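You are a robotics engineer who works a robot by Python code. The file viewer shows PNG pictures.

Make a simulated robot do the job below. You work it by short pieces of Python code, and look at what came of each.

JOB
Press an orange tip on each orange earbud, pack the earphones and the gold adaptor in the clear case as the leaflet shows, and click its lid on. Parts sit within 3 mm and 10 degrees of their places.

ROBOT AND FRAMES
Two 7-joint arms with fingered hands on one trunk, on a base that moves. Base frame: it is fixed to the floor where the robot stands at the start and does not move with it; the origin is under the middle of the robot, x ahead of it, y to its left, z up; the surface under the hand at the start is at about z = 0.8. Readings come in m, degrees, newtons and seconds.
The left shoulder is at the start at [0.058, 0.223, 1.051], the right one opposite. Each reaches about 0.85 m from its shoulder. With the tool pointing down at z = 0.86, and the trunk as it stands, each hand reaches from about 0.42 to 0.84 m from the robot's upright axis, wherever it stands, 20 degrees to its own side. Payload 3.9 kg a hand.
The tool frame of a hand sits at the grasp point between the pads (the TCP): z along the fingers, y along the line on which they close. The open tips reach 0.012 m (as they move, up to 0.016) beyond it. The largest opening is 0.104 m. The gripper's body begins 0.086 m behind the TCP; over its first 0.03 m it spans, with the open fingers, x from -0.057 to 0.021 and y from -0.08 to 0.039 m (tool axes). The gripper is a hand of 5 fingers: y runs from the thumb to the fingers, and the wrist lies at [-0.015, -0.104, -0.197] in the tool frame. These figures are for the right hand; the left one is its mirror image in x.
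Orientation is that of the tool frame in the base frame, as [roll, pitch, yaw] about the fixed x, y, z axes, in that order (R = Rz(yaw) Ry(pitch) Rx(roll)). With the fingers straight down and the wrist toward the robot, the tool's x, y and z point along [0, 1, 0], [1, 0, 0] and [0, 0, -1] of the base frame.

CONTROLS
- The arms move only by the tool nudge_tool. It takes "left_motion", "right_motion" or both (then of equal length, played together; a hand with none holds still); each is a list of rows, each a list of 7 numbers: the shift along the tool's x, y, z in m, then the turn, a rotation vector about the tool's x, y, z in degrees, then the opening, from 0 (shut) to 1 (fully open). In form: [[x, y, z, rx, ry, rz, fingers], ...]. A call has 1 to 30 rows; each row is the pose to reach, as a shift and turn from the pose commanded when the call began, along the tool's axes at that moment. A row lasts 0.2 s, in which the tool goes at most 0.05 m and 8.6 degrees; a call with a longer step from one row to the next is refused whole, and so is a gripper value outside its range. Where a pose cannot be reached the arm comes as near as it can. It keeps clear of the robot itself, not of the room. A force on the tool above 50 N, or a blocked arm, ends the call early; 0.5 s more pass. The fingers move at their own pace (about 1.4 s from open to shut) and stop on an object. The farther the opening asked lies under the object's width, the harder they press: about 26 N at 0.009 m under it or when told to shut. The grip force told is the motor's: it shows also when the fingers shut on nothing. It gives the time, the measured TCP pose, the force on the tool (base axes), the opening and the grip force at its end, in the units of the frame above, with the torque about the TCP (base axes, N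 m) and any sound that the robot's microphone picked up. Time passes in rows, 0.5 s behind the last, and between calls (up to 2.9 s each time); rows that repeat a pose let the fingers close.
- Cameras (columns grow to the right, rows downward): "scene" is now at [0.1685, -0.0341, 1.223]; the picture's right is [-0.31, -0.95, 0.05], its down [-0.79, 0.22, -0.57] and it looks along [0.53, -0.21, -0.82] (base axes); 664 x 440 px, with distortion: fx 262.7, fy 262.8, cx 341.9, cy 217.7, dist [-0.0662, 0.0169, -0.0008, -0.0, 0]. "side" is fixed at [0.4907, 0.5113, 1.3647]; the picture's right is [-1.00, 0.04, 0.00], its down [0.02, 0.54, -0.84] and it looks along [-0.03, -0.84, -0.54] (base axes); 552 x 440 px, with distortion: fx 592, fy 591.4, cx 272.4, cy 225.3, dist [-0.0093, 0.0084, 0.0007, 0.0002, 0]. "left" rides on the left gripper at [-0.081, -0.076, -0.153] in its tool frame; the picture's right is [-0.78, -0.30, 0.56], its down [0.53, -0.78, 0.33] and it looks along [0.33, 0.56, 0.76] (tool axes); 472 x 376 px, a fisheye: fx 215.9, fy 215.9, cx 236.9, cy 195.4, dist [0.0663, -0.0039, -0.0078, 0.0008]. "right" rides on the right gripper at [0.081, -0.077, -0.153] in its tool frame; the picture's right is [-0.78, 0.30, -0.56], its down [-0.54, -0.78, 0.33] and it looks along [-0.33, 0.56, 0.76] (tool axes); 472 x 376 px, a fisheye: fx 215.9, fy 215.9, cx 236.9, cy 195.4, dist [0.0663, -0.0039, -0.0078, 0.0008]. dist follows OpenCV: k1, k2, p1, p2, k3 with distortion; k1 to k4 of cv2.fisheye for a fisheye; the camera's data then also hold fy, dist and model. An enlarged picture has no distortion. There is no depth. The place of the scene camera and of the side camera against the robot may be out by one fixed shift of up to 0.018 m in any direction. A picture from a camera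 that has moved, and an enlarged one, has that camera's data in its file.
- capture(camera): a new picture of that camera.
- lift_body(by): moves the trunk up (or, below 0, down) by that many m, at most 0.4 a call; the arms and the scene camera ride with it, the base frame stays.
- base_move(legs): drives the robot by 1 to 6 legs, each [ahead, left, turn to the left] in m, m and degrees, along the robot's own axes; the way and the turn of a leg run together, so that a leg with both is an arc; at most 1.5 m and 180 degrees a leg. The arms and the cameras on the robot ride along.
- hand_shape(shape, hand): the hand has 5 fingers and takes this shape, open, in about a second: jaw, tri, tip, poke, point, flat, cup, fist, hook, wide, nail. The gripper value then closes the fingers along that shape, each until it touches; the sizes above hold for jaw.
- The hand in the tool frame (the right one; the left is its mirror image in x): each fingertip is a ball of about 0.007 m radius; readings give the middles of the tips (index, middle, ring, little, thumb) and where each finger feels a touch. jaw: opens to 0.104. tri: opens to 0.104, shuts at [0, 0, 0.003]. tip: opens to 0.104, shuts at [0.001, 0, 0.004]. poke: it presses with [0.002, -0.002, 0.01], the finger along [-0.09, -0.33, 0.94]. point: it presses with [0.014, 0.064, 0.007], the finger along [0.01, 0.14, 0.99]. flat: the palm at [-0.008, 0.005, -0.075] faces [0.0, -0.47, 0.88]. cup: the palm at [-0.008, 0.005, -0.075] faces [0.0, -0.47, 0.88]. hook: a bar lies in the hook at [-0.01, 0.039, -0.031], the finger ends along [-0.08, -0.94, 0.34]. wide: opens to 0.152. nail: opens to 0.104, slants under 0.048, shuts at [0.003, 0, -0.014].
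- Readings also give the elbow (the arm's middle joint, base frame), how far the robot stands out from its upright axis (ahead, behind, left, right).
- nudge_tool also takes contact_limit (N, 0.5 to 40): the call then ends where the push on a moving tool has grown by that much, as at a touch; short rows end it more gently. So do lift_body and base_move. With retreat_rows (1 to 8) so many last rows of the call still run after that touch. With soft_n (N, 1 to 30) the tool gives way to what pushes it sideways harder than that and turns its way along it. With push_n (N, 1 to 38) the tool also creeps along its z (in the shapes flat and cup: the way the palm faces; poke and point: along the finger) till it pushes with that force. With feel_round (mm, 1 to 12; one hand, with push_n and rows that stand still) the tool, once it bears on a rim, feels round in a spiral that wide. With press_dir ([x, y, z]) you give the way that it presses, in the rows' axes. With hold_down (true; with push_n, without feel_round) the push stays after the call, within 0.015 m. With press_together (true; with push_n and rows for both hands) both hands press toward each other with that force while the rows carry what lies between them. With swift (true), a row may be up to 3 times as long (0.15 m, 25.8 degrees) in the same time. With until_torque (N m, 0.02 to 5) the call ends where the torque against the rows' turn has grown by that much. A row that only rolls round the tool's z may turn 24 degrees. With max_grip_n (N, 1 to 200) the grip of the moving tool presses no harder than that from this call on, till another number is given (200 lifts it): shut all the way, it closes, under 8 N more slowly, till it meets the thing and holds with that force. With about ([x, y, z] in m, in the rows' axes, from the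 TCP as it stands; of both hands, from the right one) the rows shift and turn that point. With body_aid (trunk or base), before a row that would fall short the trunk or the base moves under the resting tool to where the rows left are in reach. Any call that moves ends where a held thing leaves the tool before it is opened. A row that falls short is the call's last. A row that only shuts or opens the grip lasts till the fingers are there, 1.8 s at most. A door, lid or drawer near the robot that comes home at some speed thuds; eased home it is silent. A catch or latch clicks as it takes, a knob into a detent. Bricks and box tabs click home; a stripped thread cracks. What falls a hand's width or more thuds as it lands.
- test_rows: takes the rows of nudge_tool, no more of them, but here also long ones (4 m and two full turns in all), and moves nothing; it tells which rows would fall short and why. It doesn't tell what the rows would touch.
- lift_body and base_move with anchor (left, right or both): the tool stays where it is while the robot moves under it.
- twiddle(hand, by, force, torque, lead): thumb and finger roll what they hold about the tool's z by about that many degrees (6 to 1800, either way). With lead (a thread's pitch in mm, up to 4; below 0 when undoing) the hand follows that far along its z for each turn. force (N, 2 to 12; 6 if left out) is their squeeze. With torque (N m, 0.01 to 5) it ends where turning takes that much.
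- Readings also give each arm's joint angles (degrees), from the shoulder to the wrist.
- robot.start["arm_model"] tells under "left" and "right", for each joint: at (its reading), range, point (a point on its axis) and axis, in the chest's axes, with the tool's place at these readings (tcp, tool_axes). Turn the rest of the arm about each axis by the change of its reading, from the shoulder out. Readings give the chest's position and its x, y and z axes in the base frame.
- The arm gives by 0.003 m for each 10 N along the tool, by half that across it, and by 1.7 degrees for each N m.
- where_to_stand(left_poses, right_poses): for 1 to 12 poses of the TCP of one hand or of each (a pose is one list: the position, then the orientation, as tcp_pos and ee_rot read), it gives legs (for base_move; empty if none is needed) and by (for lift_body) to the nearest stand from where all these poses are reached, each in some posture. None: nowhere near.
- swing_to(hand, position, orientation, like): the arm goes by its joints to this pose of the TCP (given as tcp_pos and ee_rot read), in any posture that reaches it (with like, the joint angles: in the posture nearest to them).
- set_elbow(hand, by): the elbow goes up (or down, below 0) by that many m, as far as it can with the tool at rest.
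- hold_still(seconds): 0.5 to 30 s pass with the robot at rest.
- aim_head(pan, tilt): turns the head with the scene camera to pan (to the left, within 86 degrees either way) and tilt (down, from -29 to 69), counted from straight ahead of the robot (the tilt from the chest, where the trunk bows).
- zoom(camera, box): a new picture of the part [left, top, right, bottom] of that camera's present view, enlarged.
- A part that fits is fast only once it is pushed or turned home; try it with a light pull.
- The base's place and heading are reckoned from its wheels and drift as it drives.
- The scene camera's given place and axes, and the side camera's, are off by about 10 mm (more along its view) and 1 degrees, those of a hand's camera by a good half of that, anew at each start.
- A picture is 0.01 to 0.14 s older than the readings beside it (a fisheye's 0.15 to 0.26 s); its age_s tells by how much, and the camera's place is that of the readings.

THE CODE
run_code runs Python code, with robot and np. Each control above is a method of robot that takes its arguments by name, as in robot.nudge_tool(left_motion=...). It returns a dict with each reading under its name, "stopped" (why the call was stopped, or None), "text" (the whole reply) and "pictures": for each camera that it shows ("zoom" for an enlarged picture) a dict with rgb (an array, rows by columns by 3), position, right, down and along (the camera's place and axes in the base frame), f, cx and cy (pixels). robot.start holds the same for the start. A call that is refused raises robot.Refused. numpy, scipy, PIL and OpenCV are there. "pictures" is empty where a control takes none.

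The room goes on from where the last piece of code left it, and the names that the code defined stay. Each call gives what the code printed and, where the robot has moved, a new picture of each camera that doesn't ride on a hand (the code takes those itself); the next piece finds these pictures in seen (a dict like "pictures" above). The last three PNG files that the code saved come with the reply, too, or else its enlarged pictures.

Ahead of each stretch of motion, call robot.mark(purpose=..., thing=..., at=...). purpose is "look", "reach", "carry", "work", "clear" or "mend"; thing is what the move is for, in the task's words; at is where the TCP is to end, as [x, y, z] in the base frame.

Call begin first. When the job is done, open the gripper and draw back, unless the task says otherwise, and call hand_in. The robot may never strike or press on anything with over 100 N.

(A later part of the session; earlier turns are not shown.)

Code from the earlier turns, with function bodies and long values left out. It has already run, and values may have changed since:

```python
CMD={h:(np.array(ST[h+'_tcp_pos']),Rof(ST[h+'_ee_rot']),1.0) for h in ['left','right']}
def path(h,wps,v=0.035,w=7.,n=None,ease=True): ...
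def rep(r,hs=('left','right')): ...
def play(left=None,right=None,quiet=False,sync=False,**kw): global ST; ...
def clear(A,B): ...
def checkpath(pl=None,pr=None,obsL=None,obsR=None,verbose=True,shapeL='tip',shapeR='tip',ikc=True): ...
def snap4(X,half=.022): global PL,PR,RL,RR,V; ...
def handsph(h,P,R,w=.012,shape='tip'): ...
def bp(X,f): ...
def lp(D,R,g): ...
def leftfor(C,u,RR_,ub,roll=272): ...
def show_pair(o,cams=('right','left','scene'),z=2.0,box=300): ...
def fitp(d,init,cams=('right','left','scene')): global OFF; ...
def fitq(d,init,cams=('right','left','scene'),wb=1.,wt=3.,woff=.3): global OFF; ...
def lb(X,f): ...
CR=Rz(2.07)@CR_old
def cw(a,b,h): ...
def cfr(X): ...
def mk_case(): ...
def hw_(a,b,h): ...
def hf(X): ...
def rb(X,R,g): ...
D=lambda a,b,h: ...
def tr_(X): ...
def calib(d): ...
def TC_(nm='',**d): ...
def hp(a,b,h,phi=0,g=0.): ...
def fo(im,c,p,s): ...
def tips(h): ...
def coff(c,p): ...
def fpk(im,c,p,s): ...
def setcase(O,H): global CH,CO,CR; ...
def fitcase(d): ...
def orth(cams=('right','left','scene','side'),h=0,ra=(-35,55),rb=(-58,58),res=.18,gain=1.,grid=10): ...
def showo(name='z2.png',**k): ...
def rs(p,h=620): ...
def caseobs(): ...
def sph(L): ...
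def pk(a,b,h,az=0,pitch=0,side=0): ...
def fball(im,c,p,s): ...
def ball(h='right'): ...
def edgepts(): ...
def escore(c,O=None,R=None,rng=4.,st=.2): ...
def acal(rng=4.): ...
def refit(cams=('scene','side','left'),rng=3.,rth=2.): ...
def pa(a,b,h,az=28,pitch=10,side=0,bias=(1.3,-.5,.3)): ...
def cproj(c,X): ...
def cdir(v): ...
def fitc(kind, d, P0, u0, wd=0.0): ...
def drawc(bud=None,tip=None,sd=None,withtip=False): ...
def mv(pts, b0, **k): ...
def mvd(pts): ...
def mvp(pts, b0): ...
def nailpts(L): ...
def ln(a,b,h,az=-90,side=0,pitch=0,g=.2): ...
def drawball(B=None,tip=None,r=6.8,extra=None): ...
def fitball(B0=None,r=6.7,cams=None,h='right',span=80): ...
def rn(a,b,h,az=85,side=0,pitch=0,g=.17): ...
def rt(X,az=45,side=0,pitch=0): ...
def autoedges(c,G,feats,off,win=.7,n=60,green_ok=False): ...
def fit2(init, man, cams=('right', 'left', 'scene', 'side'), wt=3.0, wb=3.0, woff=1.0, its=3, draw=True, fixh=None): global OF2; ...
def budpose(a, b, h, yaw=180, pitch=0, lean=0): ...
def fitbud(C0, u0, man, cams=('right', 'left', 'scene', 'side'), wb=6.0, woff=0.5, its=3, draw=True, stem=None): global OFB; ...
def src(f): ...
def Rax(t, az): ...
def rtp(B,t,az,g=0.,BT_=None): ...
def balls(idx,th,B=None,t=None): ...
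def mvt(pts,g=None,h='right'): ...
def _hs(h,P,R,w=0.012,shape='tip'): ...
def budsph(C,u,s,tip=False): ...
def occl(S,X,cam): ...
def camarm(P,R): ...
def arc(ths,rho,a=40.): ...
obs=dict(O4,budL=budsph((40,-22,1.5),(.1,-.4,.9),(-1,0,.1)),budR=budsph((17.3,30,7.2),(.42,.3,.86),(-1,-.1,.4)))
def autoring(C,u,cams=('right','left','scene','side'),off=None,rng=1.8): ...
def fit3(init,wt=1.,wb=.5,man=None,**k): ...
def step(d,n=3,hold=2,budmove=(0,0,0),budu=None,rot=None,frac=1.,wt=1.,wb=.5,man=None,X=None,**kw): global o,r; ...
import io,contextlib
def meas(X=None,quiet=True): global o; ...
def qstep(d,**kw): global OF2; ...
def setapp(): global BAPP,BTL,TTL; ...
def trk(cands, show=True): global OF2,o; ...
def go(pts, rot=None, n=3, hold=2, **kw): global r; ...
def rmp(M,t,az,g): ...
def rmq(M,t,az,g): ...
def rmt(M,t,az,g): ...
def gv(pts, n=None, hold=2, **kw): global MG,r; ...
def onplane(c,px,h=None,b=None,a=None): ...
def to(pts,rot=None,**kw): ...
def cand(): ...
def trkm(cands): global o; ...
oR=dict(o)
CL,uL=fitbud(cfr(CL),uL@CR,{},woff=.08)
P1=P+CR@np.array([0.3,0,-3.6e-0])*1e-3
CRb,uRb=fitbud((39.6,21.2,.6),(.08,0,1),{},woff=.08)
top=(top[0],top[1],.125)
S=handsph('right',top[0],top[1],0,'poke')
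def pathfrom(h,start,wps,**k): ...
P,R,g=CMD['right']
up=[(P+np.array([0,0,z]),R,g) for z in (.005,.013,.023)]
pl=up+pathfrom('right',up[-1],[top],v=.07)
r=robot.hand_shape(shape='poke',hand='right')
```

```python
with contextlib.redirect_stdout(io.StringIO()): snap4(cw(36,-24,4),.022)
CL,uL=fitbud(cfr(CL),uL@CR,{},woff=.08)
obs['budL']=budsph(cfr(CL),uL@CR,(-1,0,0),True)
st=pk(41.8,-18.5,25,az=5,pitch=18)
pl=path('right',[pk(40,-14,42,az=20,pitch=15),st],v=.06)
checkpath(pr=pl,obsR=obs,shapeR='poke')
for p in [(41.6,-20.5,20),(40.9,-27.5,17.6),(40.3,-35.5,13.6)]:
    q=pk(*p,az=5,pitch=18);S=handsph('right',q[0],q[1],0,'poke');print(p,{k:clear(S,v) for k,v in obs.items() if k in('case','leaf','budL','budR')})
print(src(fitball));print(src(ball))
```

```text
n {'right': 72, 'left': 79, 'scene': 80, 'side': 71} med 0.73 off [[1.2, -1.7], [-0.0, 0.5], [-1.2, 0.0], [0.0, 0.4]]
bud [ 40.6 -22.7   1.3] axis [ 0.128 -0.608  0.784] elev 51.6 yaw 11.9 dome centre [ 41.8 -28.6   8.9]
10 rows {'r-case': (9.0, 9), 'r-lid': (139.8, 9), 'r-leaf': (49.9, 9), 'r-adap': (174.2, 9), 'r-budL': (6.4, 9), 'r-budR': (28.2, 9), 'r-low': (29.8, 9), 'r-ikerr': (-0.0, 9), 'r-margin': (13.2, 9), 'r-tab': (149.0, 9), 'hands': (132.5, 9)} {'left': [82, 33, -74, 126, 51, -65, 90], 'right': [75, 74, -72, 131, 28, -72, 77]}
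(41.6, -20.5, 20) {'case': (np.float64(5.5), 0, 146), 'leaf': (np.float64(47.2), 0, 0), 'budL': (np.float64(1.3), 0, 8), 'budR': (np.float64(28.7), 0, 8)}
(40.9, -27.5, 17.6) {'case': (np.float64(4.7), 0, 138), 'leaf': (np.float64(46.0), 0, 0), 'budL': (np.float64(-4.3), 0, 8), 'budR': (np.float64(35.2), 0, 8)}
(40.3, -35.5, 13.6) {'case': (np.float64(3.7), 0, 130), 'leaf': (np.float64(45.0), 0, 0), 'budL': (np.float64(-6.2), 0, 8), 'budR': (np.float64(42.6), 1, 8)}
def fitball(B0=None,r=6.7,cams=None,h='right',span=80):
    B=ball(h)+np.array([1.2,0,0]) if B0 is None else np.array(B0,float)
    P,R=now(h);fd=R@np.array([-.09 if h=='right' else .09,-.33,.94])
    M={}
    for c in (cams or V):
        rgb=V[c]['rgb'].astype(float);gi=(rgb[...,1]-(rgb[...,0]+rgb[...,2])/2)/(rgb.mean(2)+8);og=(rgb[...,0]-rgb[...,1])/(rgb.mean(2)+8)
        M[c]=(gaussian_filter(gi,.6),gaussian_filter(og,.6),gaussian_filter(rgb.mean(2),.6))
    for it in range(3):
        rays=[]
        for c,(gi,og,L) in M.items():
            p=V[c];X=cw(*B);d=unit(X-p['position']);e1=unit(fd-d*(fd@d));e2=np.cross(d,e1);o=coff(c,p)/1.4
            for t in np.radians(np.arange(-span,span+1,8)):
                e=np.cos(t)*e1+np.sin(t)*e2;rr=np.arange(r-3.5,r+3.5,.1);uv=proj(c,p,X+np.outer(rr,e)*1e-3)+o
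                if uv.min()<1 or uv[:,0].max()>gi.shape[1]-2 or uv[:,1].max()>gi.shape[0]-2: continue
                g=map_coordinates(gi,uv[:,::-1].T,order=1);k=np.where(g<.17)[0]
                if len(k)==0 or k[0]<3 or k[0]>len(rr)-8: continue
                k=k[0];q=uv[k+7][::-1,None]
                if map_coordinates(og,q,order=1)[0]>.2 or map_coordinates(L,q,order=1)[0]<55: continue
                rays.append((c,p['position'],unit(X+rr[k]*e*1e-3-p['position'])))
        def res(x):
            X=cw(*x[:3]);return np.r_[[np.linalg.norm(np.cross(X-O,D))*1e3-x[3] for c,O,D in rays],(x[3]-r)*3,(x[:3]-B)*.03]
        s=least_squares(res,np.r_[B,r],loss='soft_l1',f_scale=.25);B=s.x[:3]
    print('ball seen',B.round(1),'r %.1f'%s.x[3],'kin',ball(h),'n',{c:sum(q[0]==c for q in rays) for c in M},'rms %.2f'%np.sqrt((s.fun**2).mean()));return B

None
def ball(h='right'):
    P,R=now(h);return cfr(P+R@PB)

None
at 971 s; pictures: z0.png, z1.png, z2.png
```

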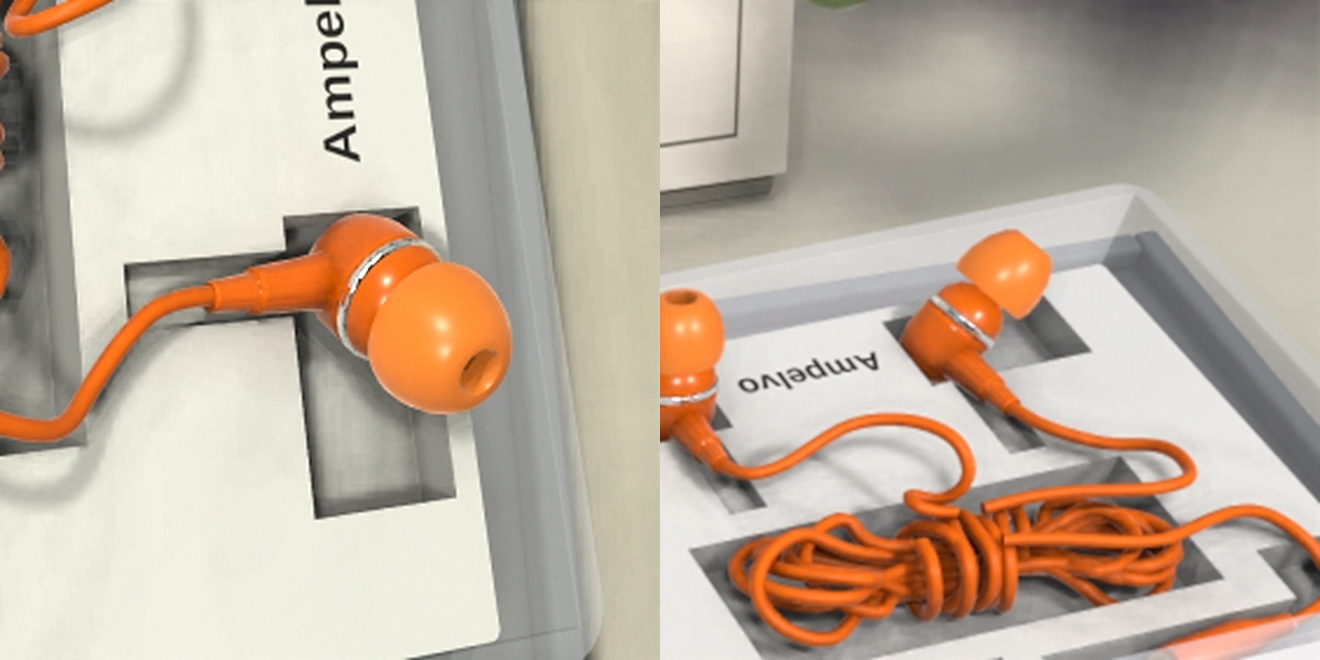

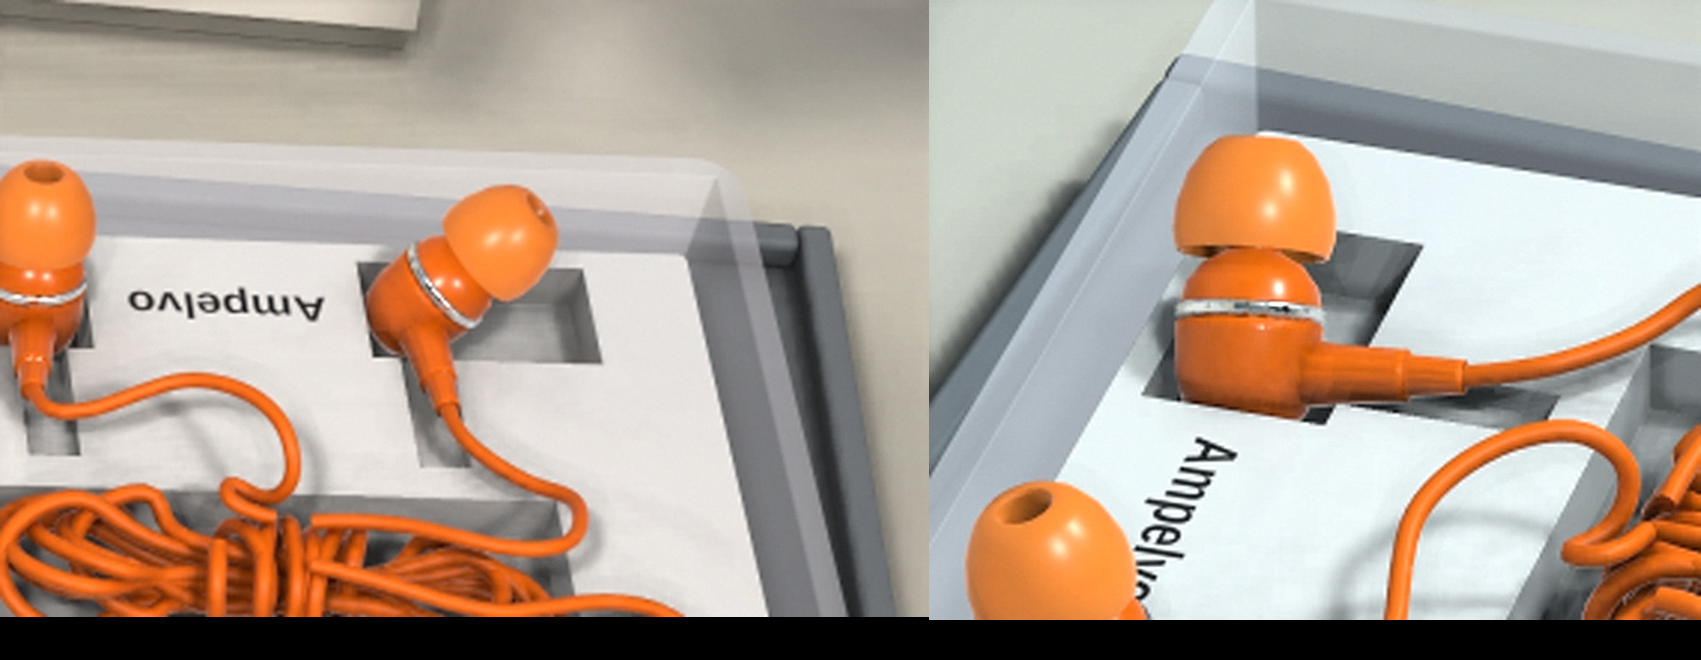

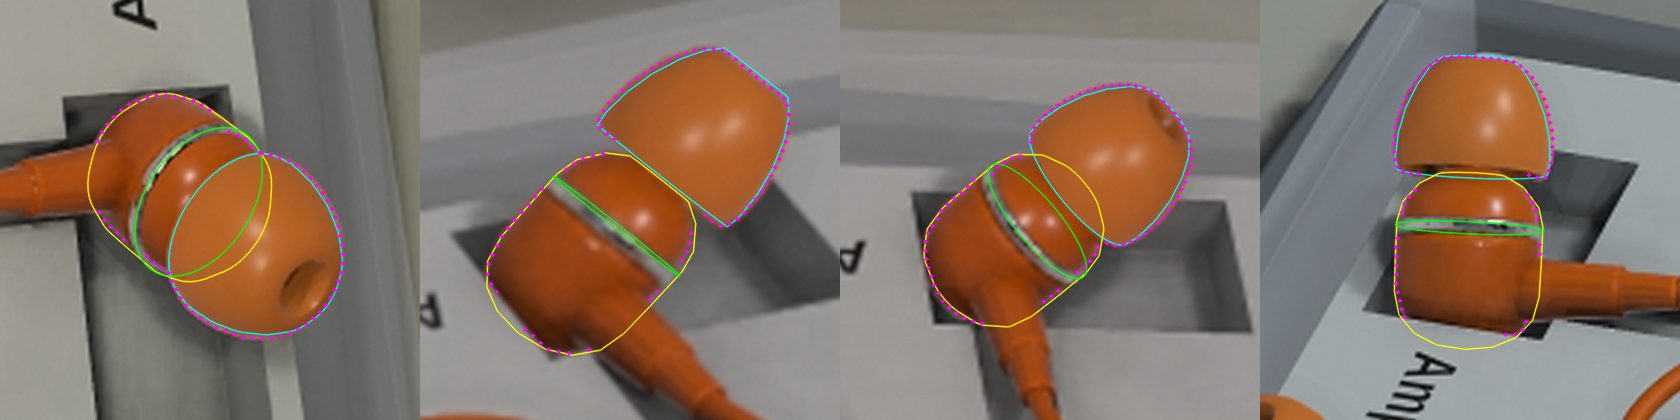

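```python
robot.mark(purpose="reach",thing="left earbud",at=st[0].round(4).tolist())
r=play(right=pl+[pl[-1]]*2)
with contextlib.redirect_stdout(io.StringIO()): snap4(cw(40,-24,12),.024)
b0=fitball(cams=('left','side','right'))
CL,uL=fitbud(cfr(CL),uL@CR,{},cams=('left','side'),woff=.08)
```

```text
right [ 0.5081 -0.3108  0.8496] [161.9  -0.1  77.7] dev mm [2.  0.6 1.6] deg 0.2 F [-0.6, -0.8, 0.5] w 0.0 g 0.2
    q [ 103   74 -104  131   28  -69   86] idx [0.002, -0.0002, 0.0034] th [0.0062, -0.0026, -0.041]
  > left_mean force: [0.26, 0.19, -0.11]
  > right_mean force: [0.22, -0.23, -0.18]
  > right joints allow a turn about the tool's z of: [90.0, -240.0]
ball seen [ 43.6 -20.3  24.5] r 6.7 kin [ 42.7 -19.8  25.5] n {'left': 20, 'side': 9, 'right': 19} rms 0.70
n {'left': 78, 'side': 56} med 0.67 off [[-0.0, 0.6], [0.0, 0.4]]
bud [ 40.3 -22.    1.7] axis [ 0.125 -0.605  0.786] elev 51.8 yaw 11.7 dome centre [ 41.5 -27.8   9.3]
at 974 s; pictures: scene, side, z0.png, z1.png, z2.png
```

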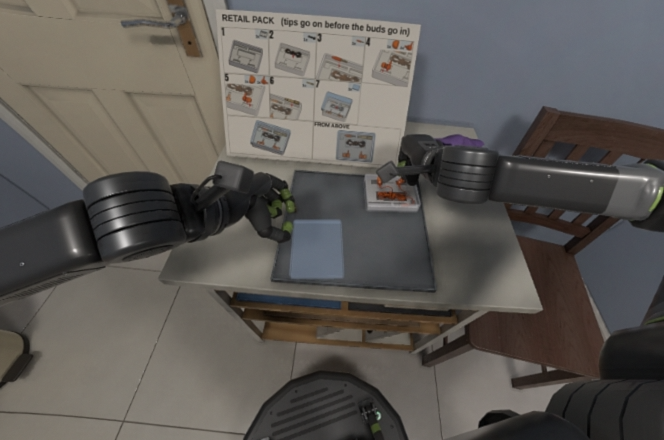

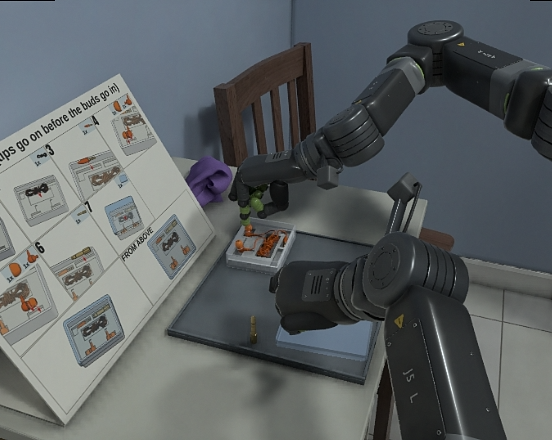

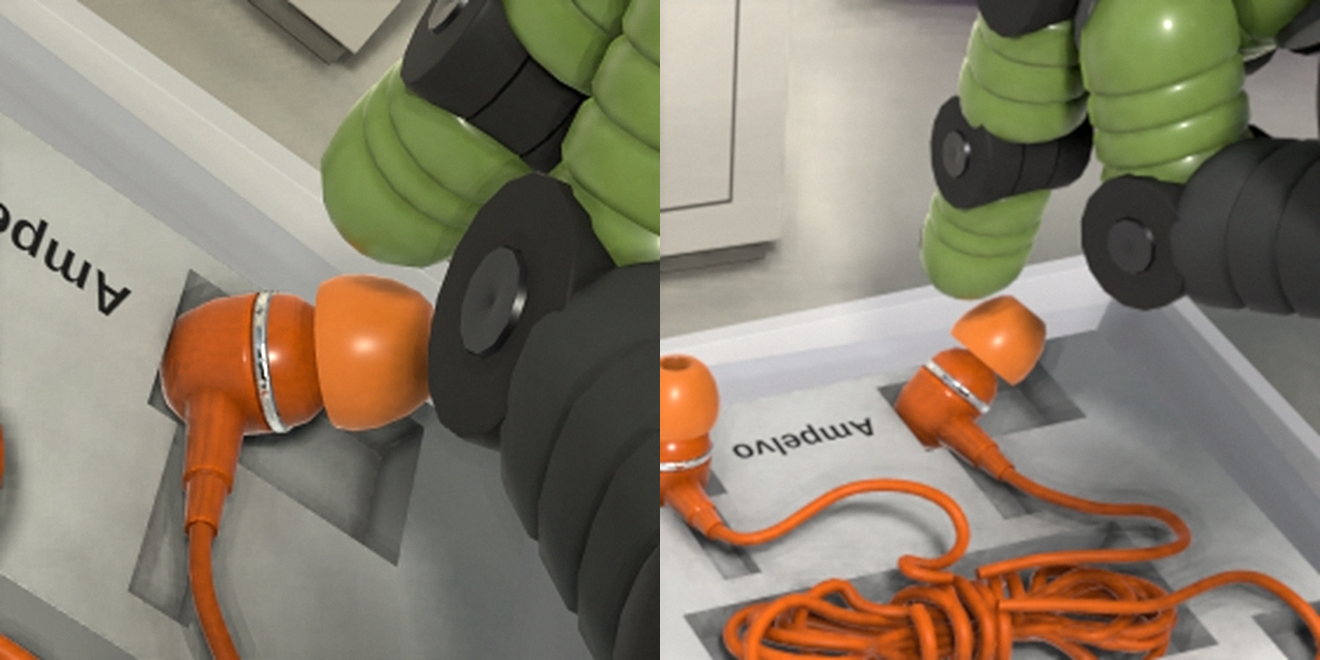

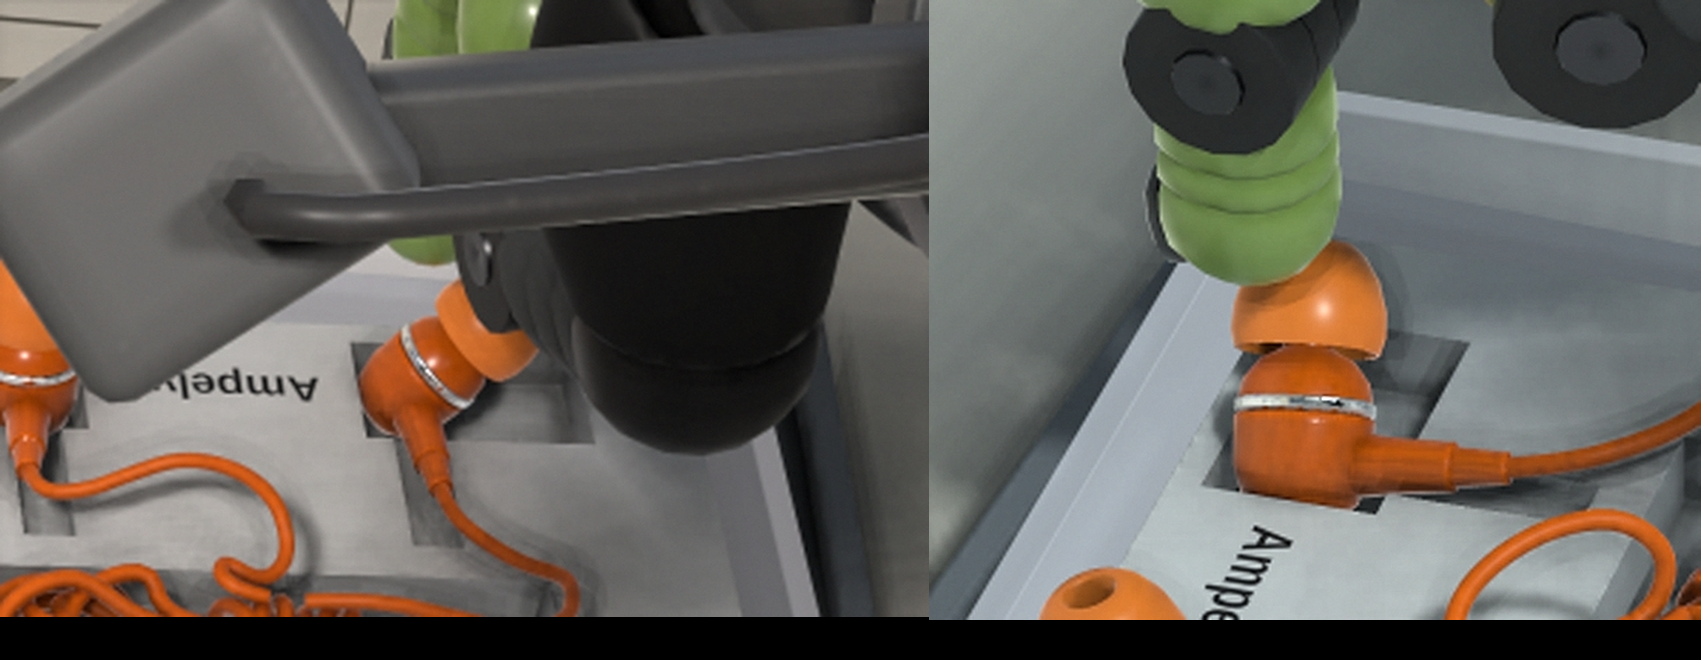

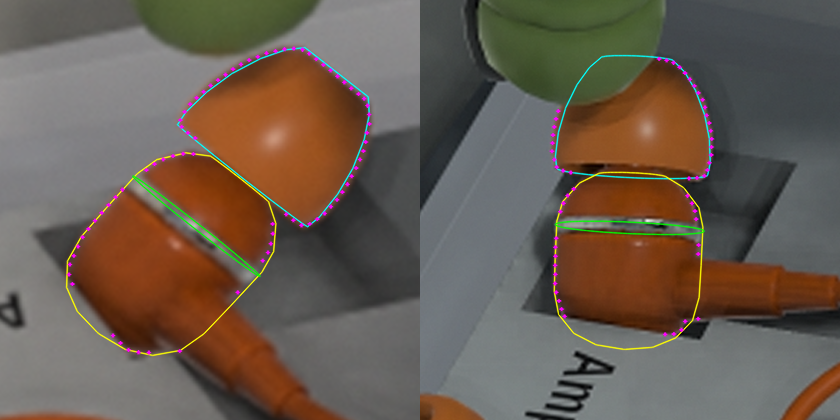

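```python
b0=np.array([43.3,-20.,24.8])
w=mv([(42.0,-21,20.6),(41.3,-28.5,17.1)],b0)
robot.mark(purpose="work",thing="lay the left earbud flat in its pocket",at=w[-1][0].round(4).tolist())
pl=path('right',w,n=6,ease=False)
r=play(right=pl+[pl[-1]]*2,contact_limit=3)
with contextlib.redirect_stdout(io.StringIO()): snap4(cw(40,-27,8),.024)
b1=fitball(cams=('left','side'))
CL,uL=fitbud((40.4,-23.5,1),(.08,-.88,.47),{},cams=('left','side','scene'),woff=.08)
```

```text
right [ 0.5022 -0.3195  0.8398] [162.1  -0.1  77.8] dev mm [ 0.5 -0.6 -0.5] deg 0.1 F [-0.2, 0.8, 0.4] w 0.0 g 0.0
    q [ 102   75 -104  131   26  -67   86] idx [0.0035, -0.0002, 0.0037] th [0.0062, -0.0026, -0.041]
  > left_mean force: [-0.13, 0.15, 0.25]
  > right_mean force: [-0.09, 0.04, 0.08]
  > right joints allow a turn about the tool's z of: [100.0, -240.0]
ball seen [ 41.7 -27.7  17.3] r 6.7 kin [ 41.4 -26.9  18. ] n {'left': 9, 'side': 4} rms 0.14
n {'left': 65, 'side': 54, 'scene': 19} med 0.49 off [[-0.6, 0.6], [-0.0, 0.4], [-1.2, -0.0]]
bud [ 40.4 -24.3   1.7] axis [ 0.086 -0.922  0.377] elev 22.2 yaw 5.3 dome centre [ 41.2 -33.2   5.4]
at 976 s; pictures: scene, side, z0.png, z1.png, z2.png
```

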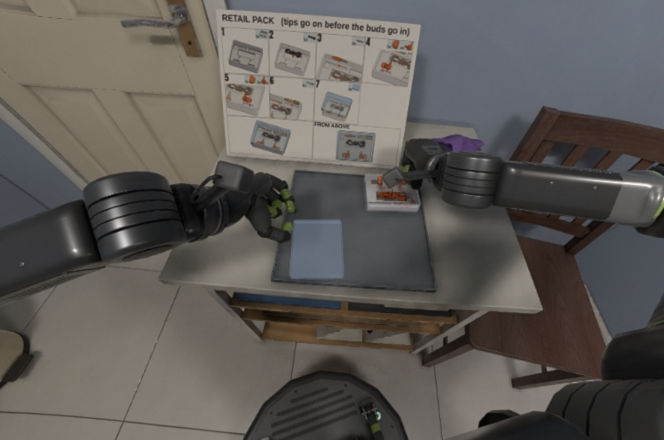

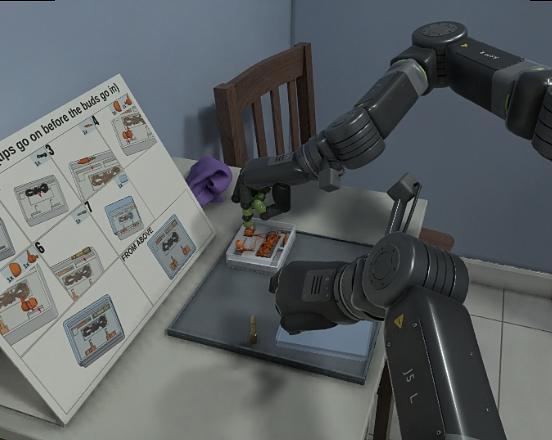

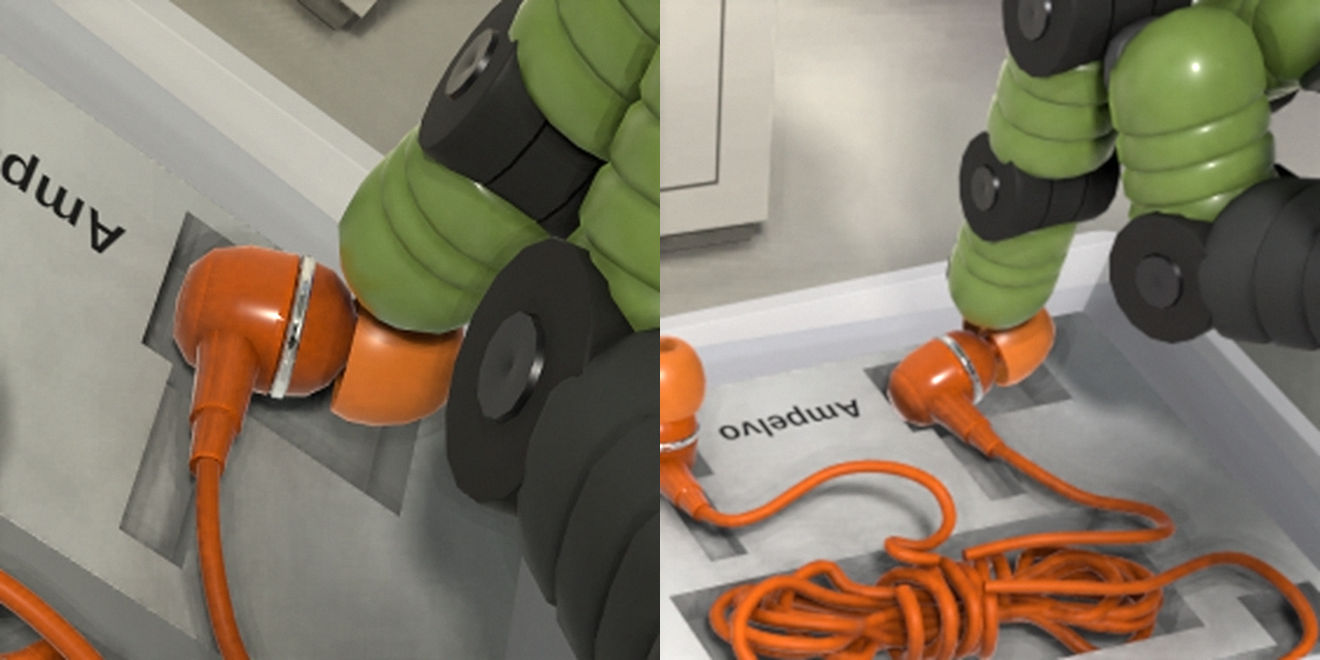

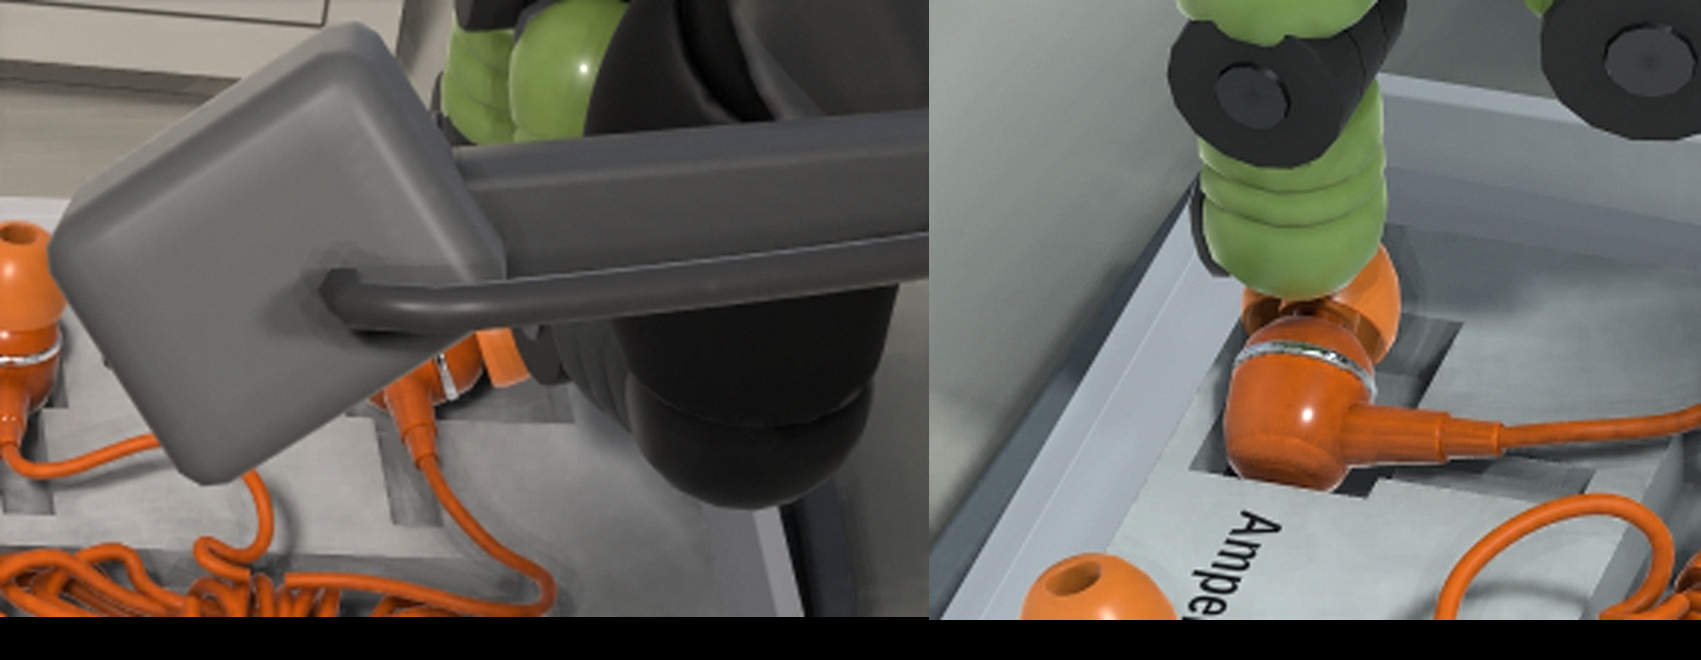

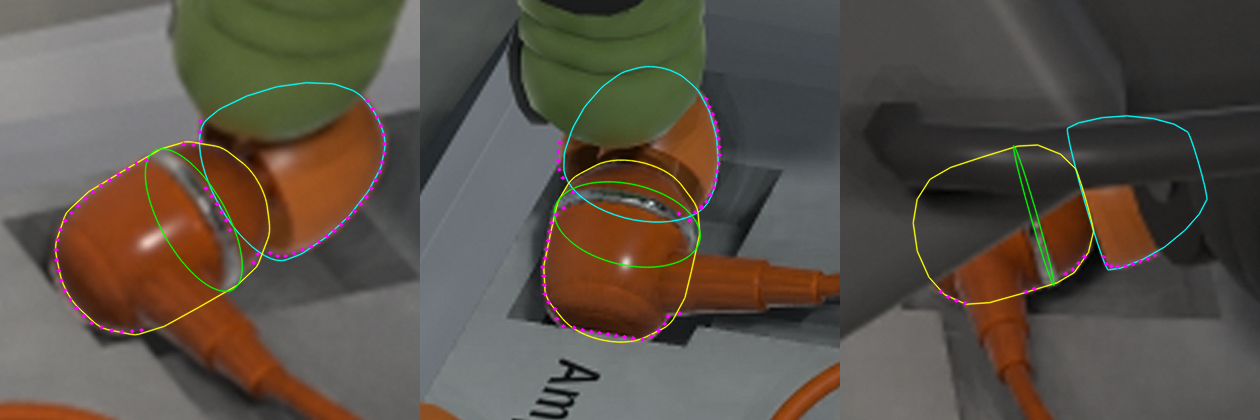

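```python
w=mvd([(-.6,-3.2,-3.5)])
pl=path('right',w,n=4,ease=False)
r=play(right=pl+[pl[-1]]*2,contact_limit=2.5)
with contextlib.redirect_stdout(io.StringIO()): snap4(cw(38,-27,4),.022)
b1=fitball(cams=('left','side'))
CL,uL=fitbud((40.4,-24,1),(.05,-1,.08),{},cams=('left','side'),woff=.08)
```

```text
right [ 0.5023 -0.3223  0.8376] [162.    0.   77.7] dev mm [ 2.1 -0.5  0.8] deg 0.1 F [-0.2, -0.1, -0.7] w 0.0 g 0.1
    q [ 101   76 -104  131   26  -66   86] idx [0.0035, -0.0002, 0.0037] th [0.0062, -0.0026, -0.041]
  > left_mean force: [-0.37, -0.1, 0.23]
  > right_mean force: [-0.14, -0.43, -0.61]
  > right joints allow a turn about the tool's z of: [100.0, -240.0]
ball seen [ 41.  -31.1  14.8] r 6.7 kin [ 39.6 -31.4  14.9] n {'left': 11, 'side': 2} rms 0.11
n {'left': 61, 'side': 53} med 0.40 off [[-0.0, 0.6], [-0.0, 0.4]]
bud [ 39.9 -24.6   1.5] axis [ 0.019 -0.99   0.137] elev 7.9 yaw 1.1 dome centre [ 40.1 -34.2   2.8]
at 977 s; pictures: scene, side, z0.png, z1.png, z2.png
```

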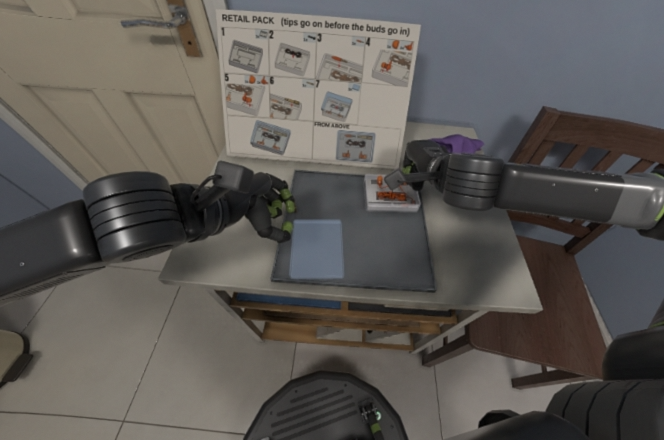

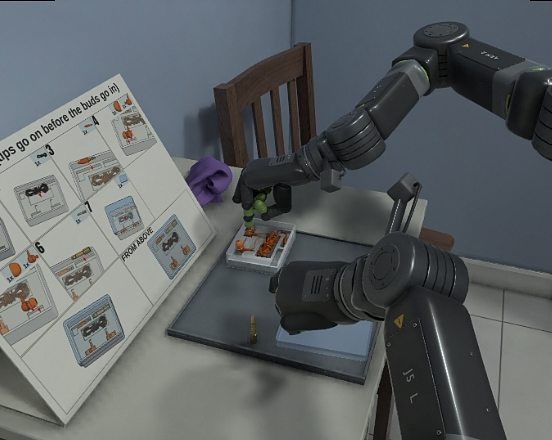

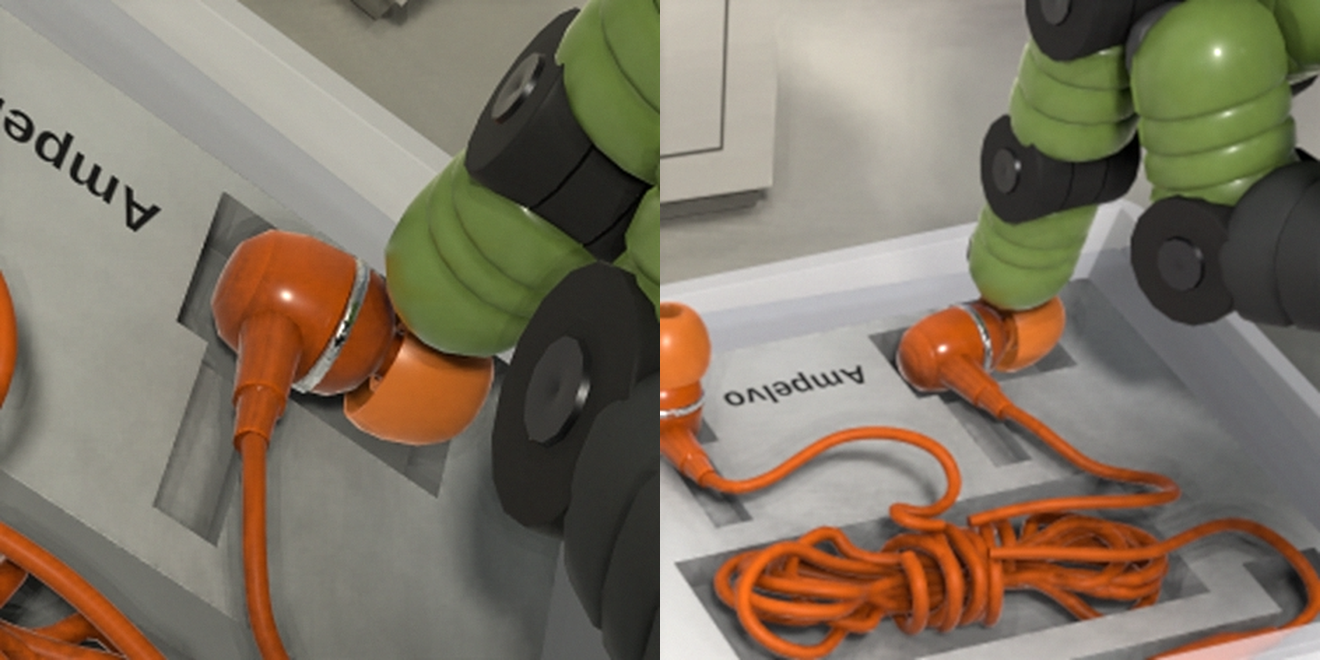

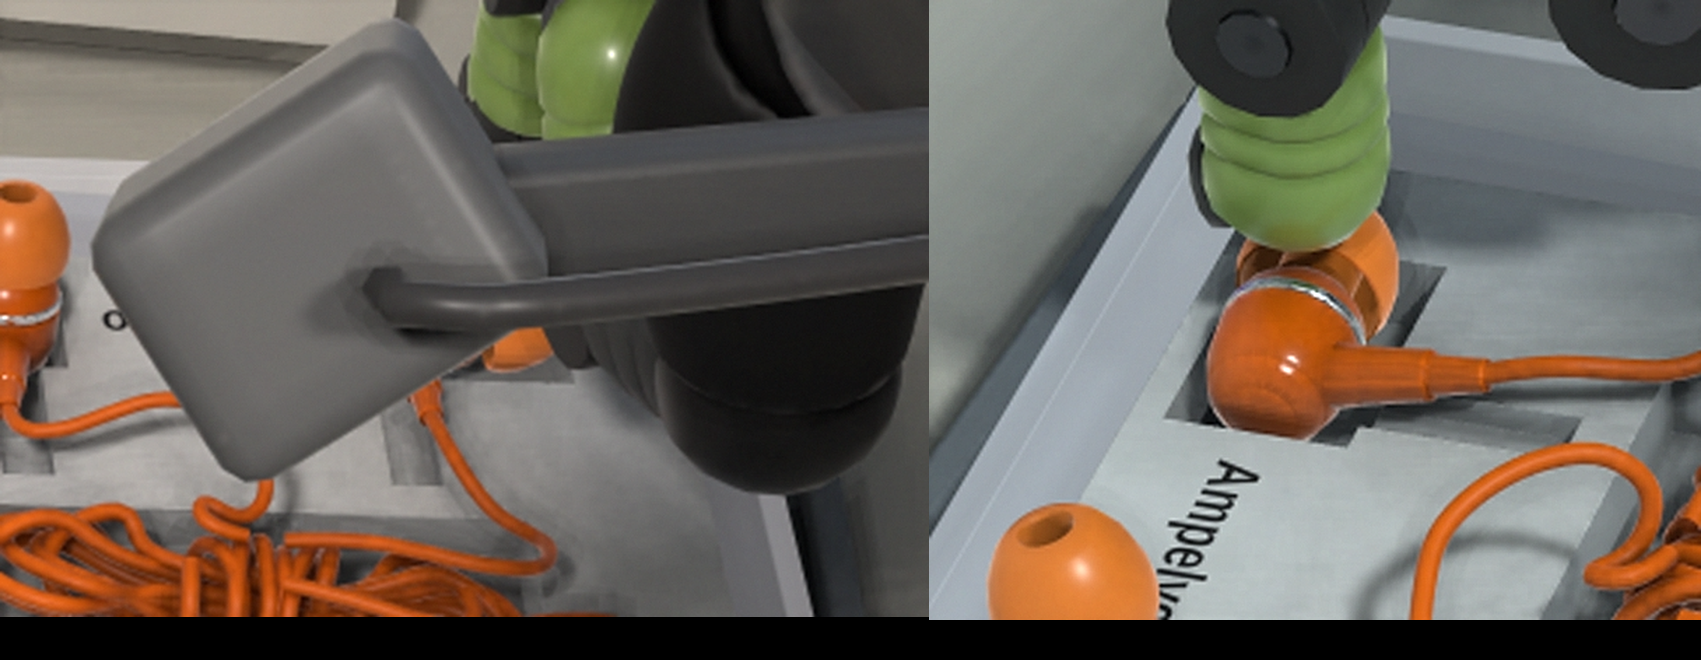

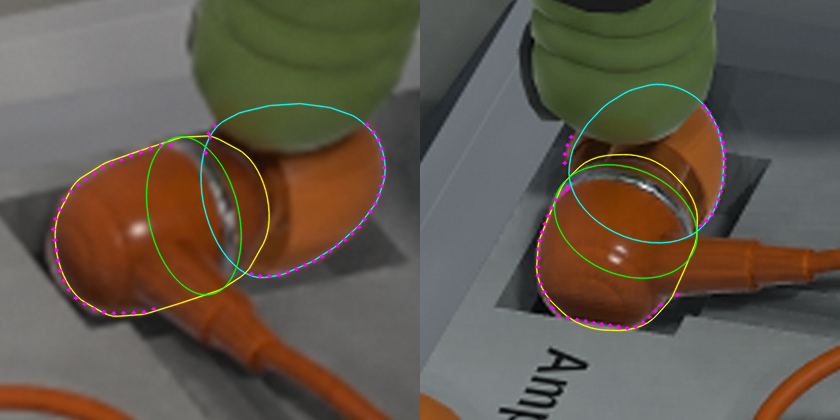

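```python
with contextlib.redirect_stdout(io.StringIO()): snap4(cw(15,5,0),.05)
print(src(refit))
refit()
with contextlib.redirect_stdout(io.StringIO()): snap4(cw(38,-27,4),.022)
CL,uL=fitbud(cfr(CL),uL@CR,{},cams=('right','left','side'),woff=.08,stem=dict(right=(253,438),left=(1002,412),side=(1489,373)))
b1=fitball(cams=('left','side','right'))
```

```text
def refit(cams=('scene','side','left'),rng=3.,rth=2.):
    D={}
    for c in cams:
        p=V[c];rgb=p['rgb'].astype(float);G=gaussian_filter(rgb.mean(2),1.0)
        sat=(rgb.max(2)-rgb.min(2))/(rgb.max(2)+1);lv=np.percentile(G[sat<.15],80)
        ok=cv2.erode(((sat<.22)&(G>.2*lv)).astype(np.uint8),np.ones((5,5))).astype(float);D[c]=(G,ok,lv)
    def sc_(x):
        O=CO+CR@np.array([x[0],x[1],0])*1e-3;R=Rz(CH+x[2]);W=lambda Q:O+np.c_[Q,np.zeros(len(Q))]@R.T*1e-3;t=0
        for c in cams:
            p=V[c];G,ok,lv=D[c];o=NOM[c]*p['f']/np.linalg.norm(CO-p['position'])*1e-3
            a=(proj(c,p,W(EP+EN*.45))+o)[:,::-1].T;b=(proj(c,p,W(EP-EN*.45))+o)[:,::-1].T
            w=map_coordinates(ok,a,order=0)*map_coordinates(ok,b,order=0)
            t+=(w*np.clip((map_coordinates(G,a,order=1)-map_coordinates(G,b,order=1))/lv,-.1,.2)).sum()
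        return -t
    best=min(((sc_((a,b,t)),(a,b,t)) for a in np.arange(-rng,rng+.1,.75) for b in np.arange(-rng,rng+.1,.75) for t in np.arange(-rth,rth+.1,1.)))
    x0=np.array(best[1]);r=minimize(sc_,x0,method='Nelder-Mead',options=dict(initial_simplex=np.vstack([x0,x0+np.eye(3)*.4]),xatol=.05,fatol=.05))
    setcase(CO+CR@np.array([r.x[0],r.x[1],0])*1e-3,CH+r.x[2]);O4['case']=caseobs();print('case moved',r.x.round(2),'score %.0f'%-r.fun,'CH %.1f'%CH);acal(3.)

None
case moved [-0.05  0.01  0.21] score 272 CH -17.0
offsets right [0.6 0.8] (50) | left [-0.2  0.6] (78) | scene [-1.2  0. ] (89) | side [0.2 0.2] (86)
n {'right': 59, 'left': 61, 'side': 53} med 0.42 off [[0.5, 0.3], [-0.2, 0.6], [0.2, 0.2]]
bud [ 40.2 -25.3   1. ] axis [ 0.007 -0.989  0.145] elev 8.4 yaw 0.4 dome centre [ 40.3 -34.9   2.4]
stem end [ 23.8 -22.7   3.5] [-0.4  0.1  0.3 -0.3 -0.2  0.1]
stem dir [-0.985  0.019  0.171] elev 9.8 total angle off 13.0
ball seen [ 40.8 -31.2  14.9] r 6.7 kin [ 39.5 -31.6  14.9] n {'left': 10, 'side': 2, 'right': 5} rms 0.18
at 977 s; pictures: z0.png, z1.png, z2.png
```

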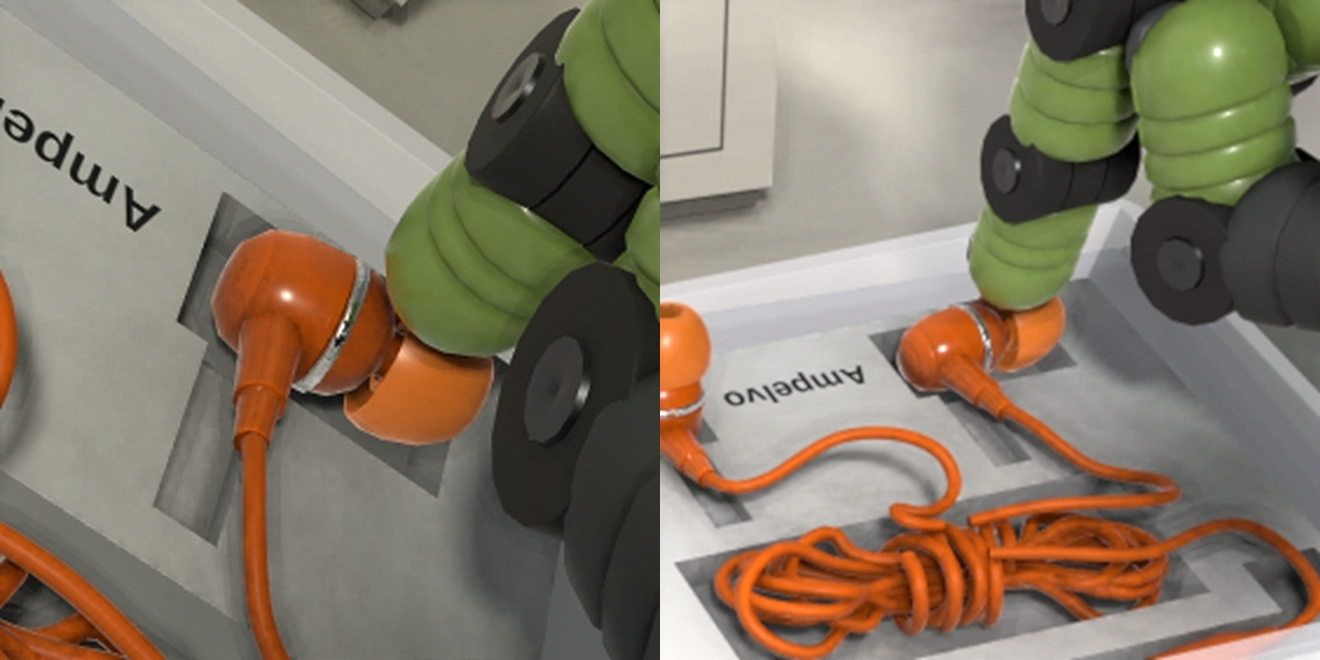

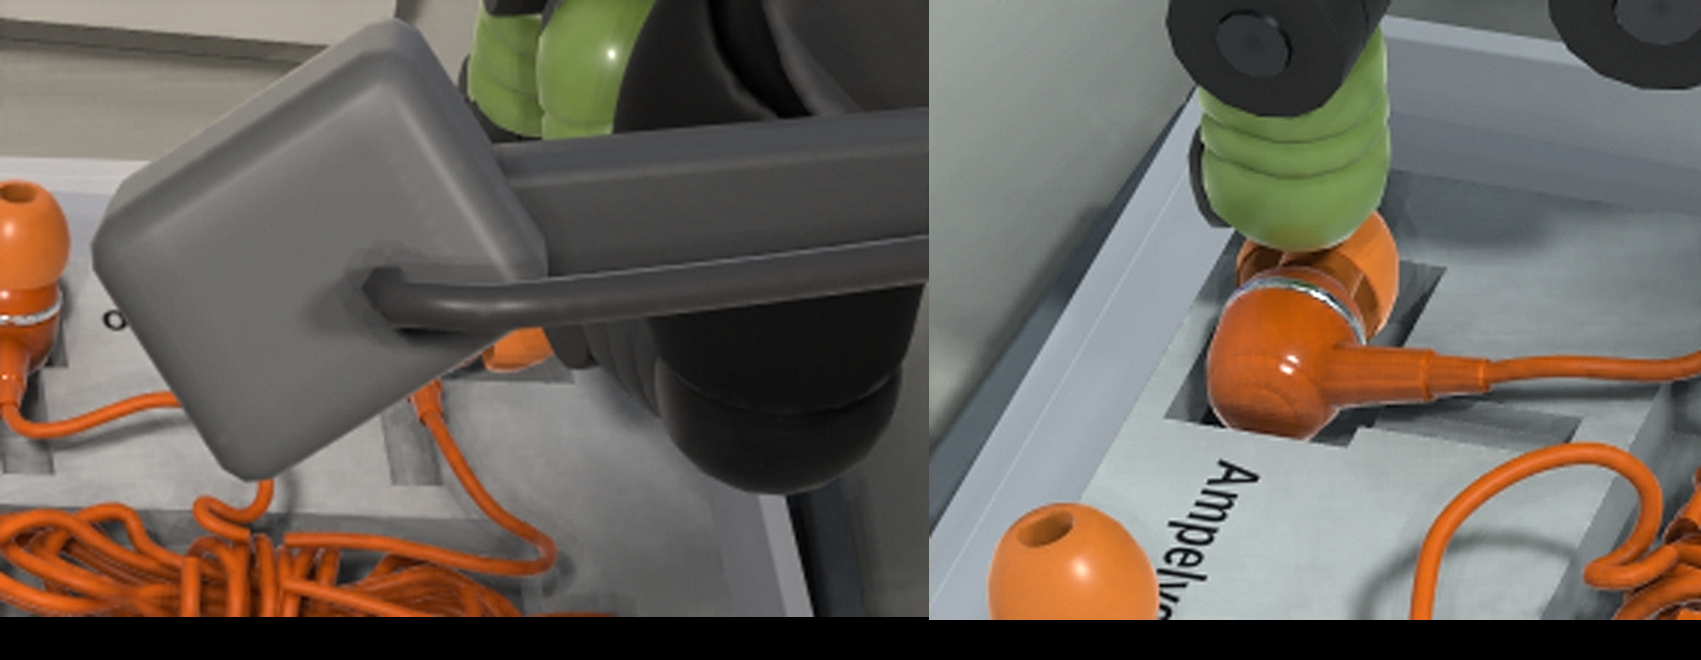

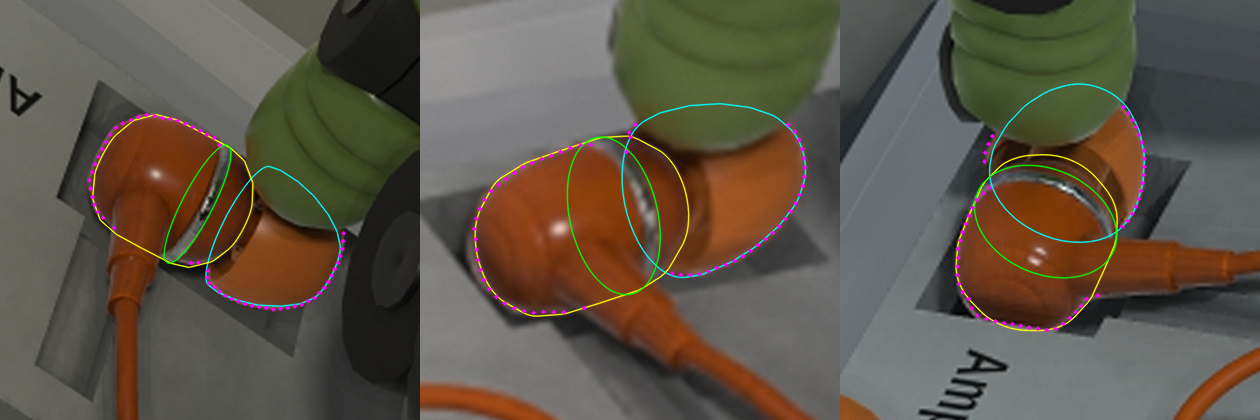

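```python
w=mvd([(-.3,.6,-1.8)])
pl=path('right',w,n=3,ease=False)
r=play(right=pl+[pl[-1]]*2,contact_limit=2.)
with contextlib.redirect_stdout(io.StringIO()): snap4(cw(38,-27,4),.022)
b1=fitball(cams=('left','side'))
CL,uL=fitbud((40.2,-24.3,.5),(.0,-1,.03),{},cams=('right','left','side'),woff=.15)
```

```text
right [ 0.501  -0.3223  0.8346] [162.    0.   77.7] dev mm [ 1.  -1.2 -0.4] deg 0.1 F [0.6, -0.2, -0.3] w 0.0 g 0.1
    q [ 101   76 -104  131   25  -66   86] idx [0.0035, -0.0002, 0.0037] th [0.0062, -0.0026, -0.041]
  > left_mean force: [-0.06, -0.05, 0.41]
  > right_mean force: [-0.6, 0.36, 0.2]
  > right joints allow a turn about the tool's z of: [90.0, -240.0]
ball seen [ 39.6 -30.4  13.4] r 6.7 kin [ 39.9 -31.8  12.7] n {'left': 9, 'side': 0} rms 0.09
n {'right': 66, 'left': 53, 'side': 43} med 0.63 off [[0.9, -0.1], [-0.2, 0.6], [0.2, 0.2]]
bud [ 39.4 -24.1   0.8] axis [ 0.036 -0.999 -0.034] elev -1.9 yaw 2.1 dome centre [ 39.8 -33.8   0.4]
at 978 s; pictures: scene, side, z0.png, z1.png, z2.png
```

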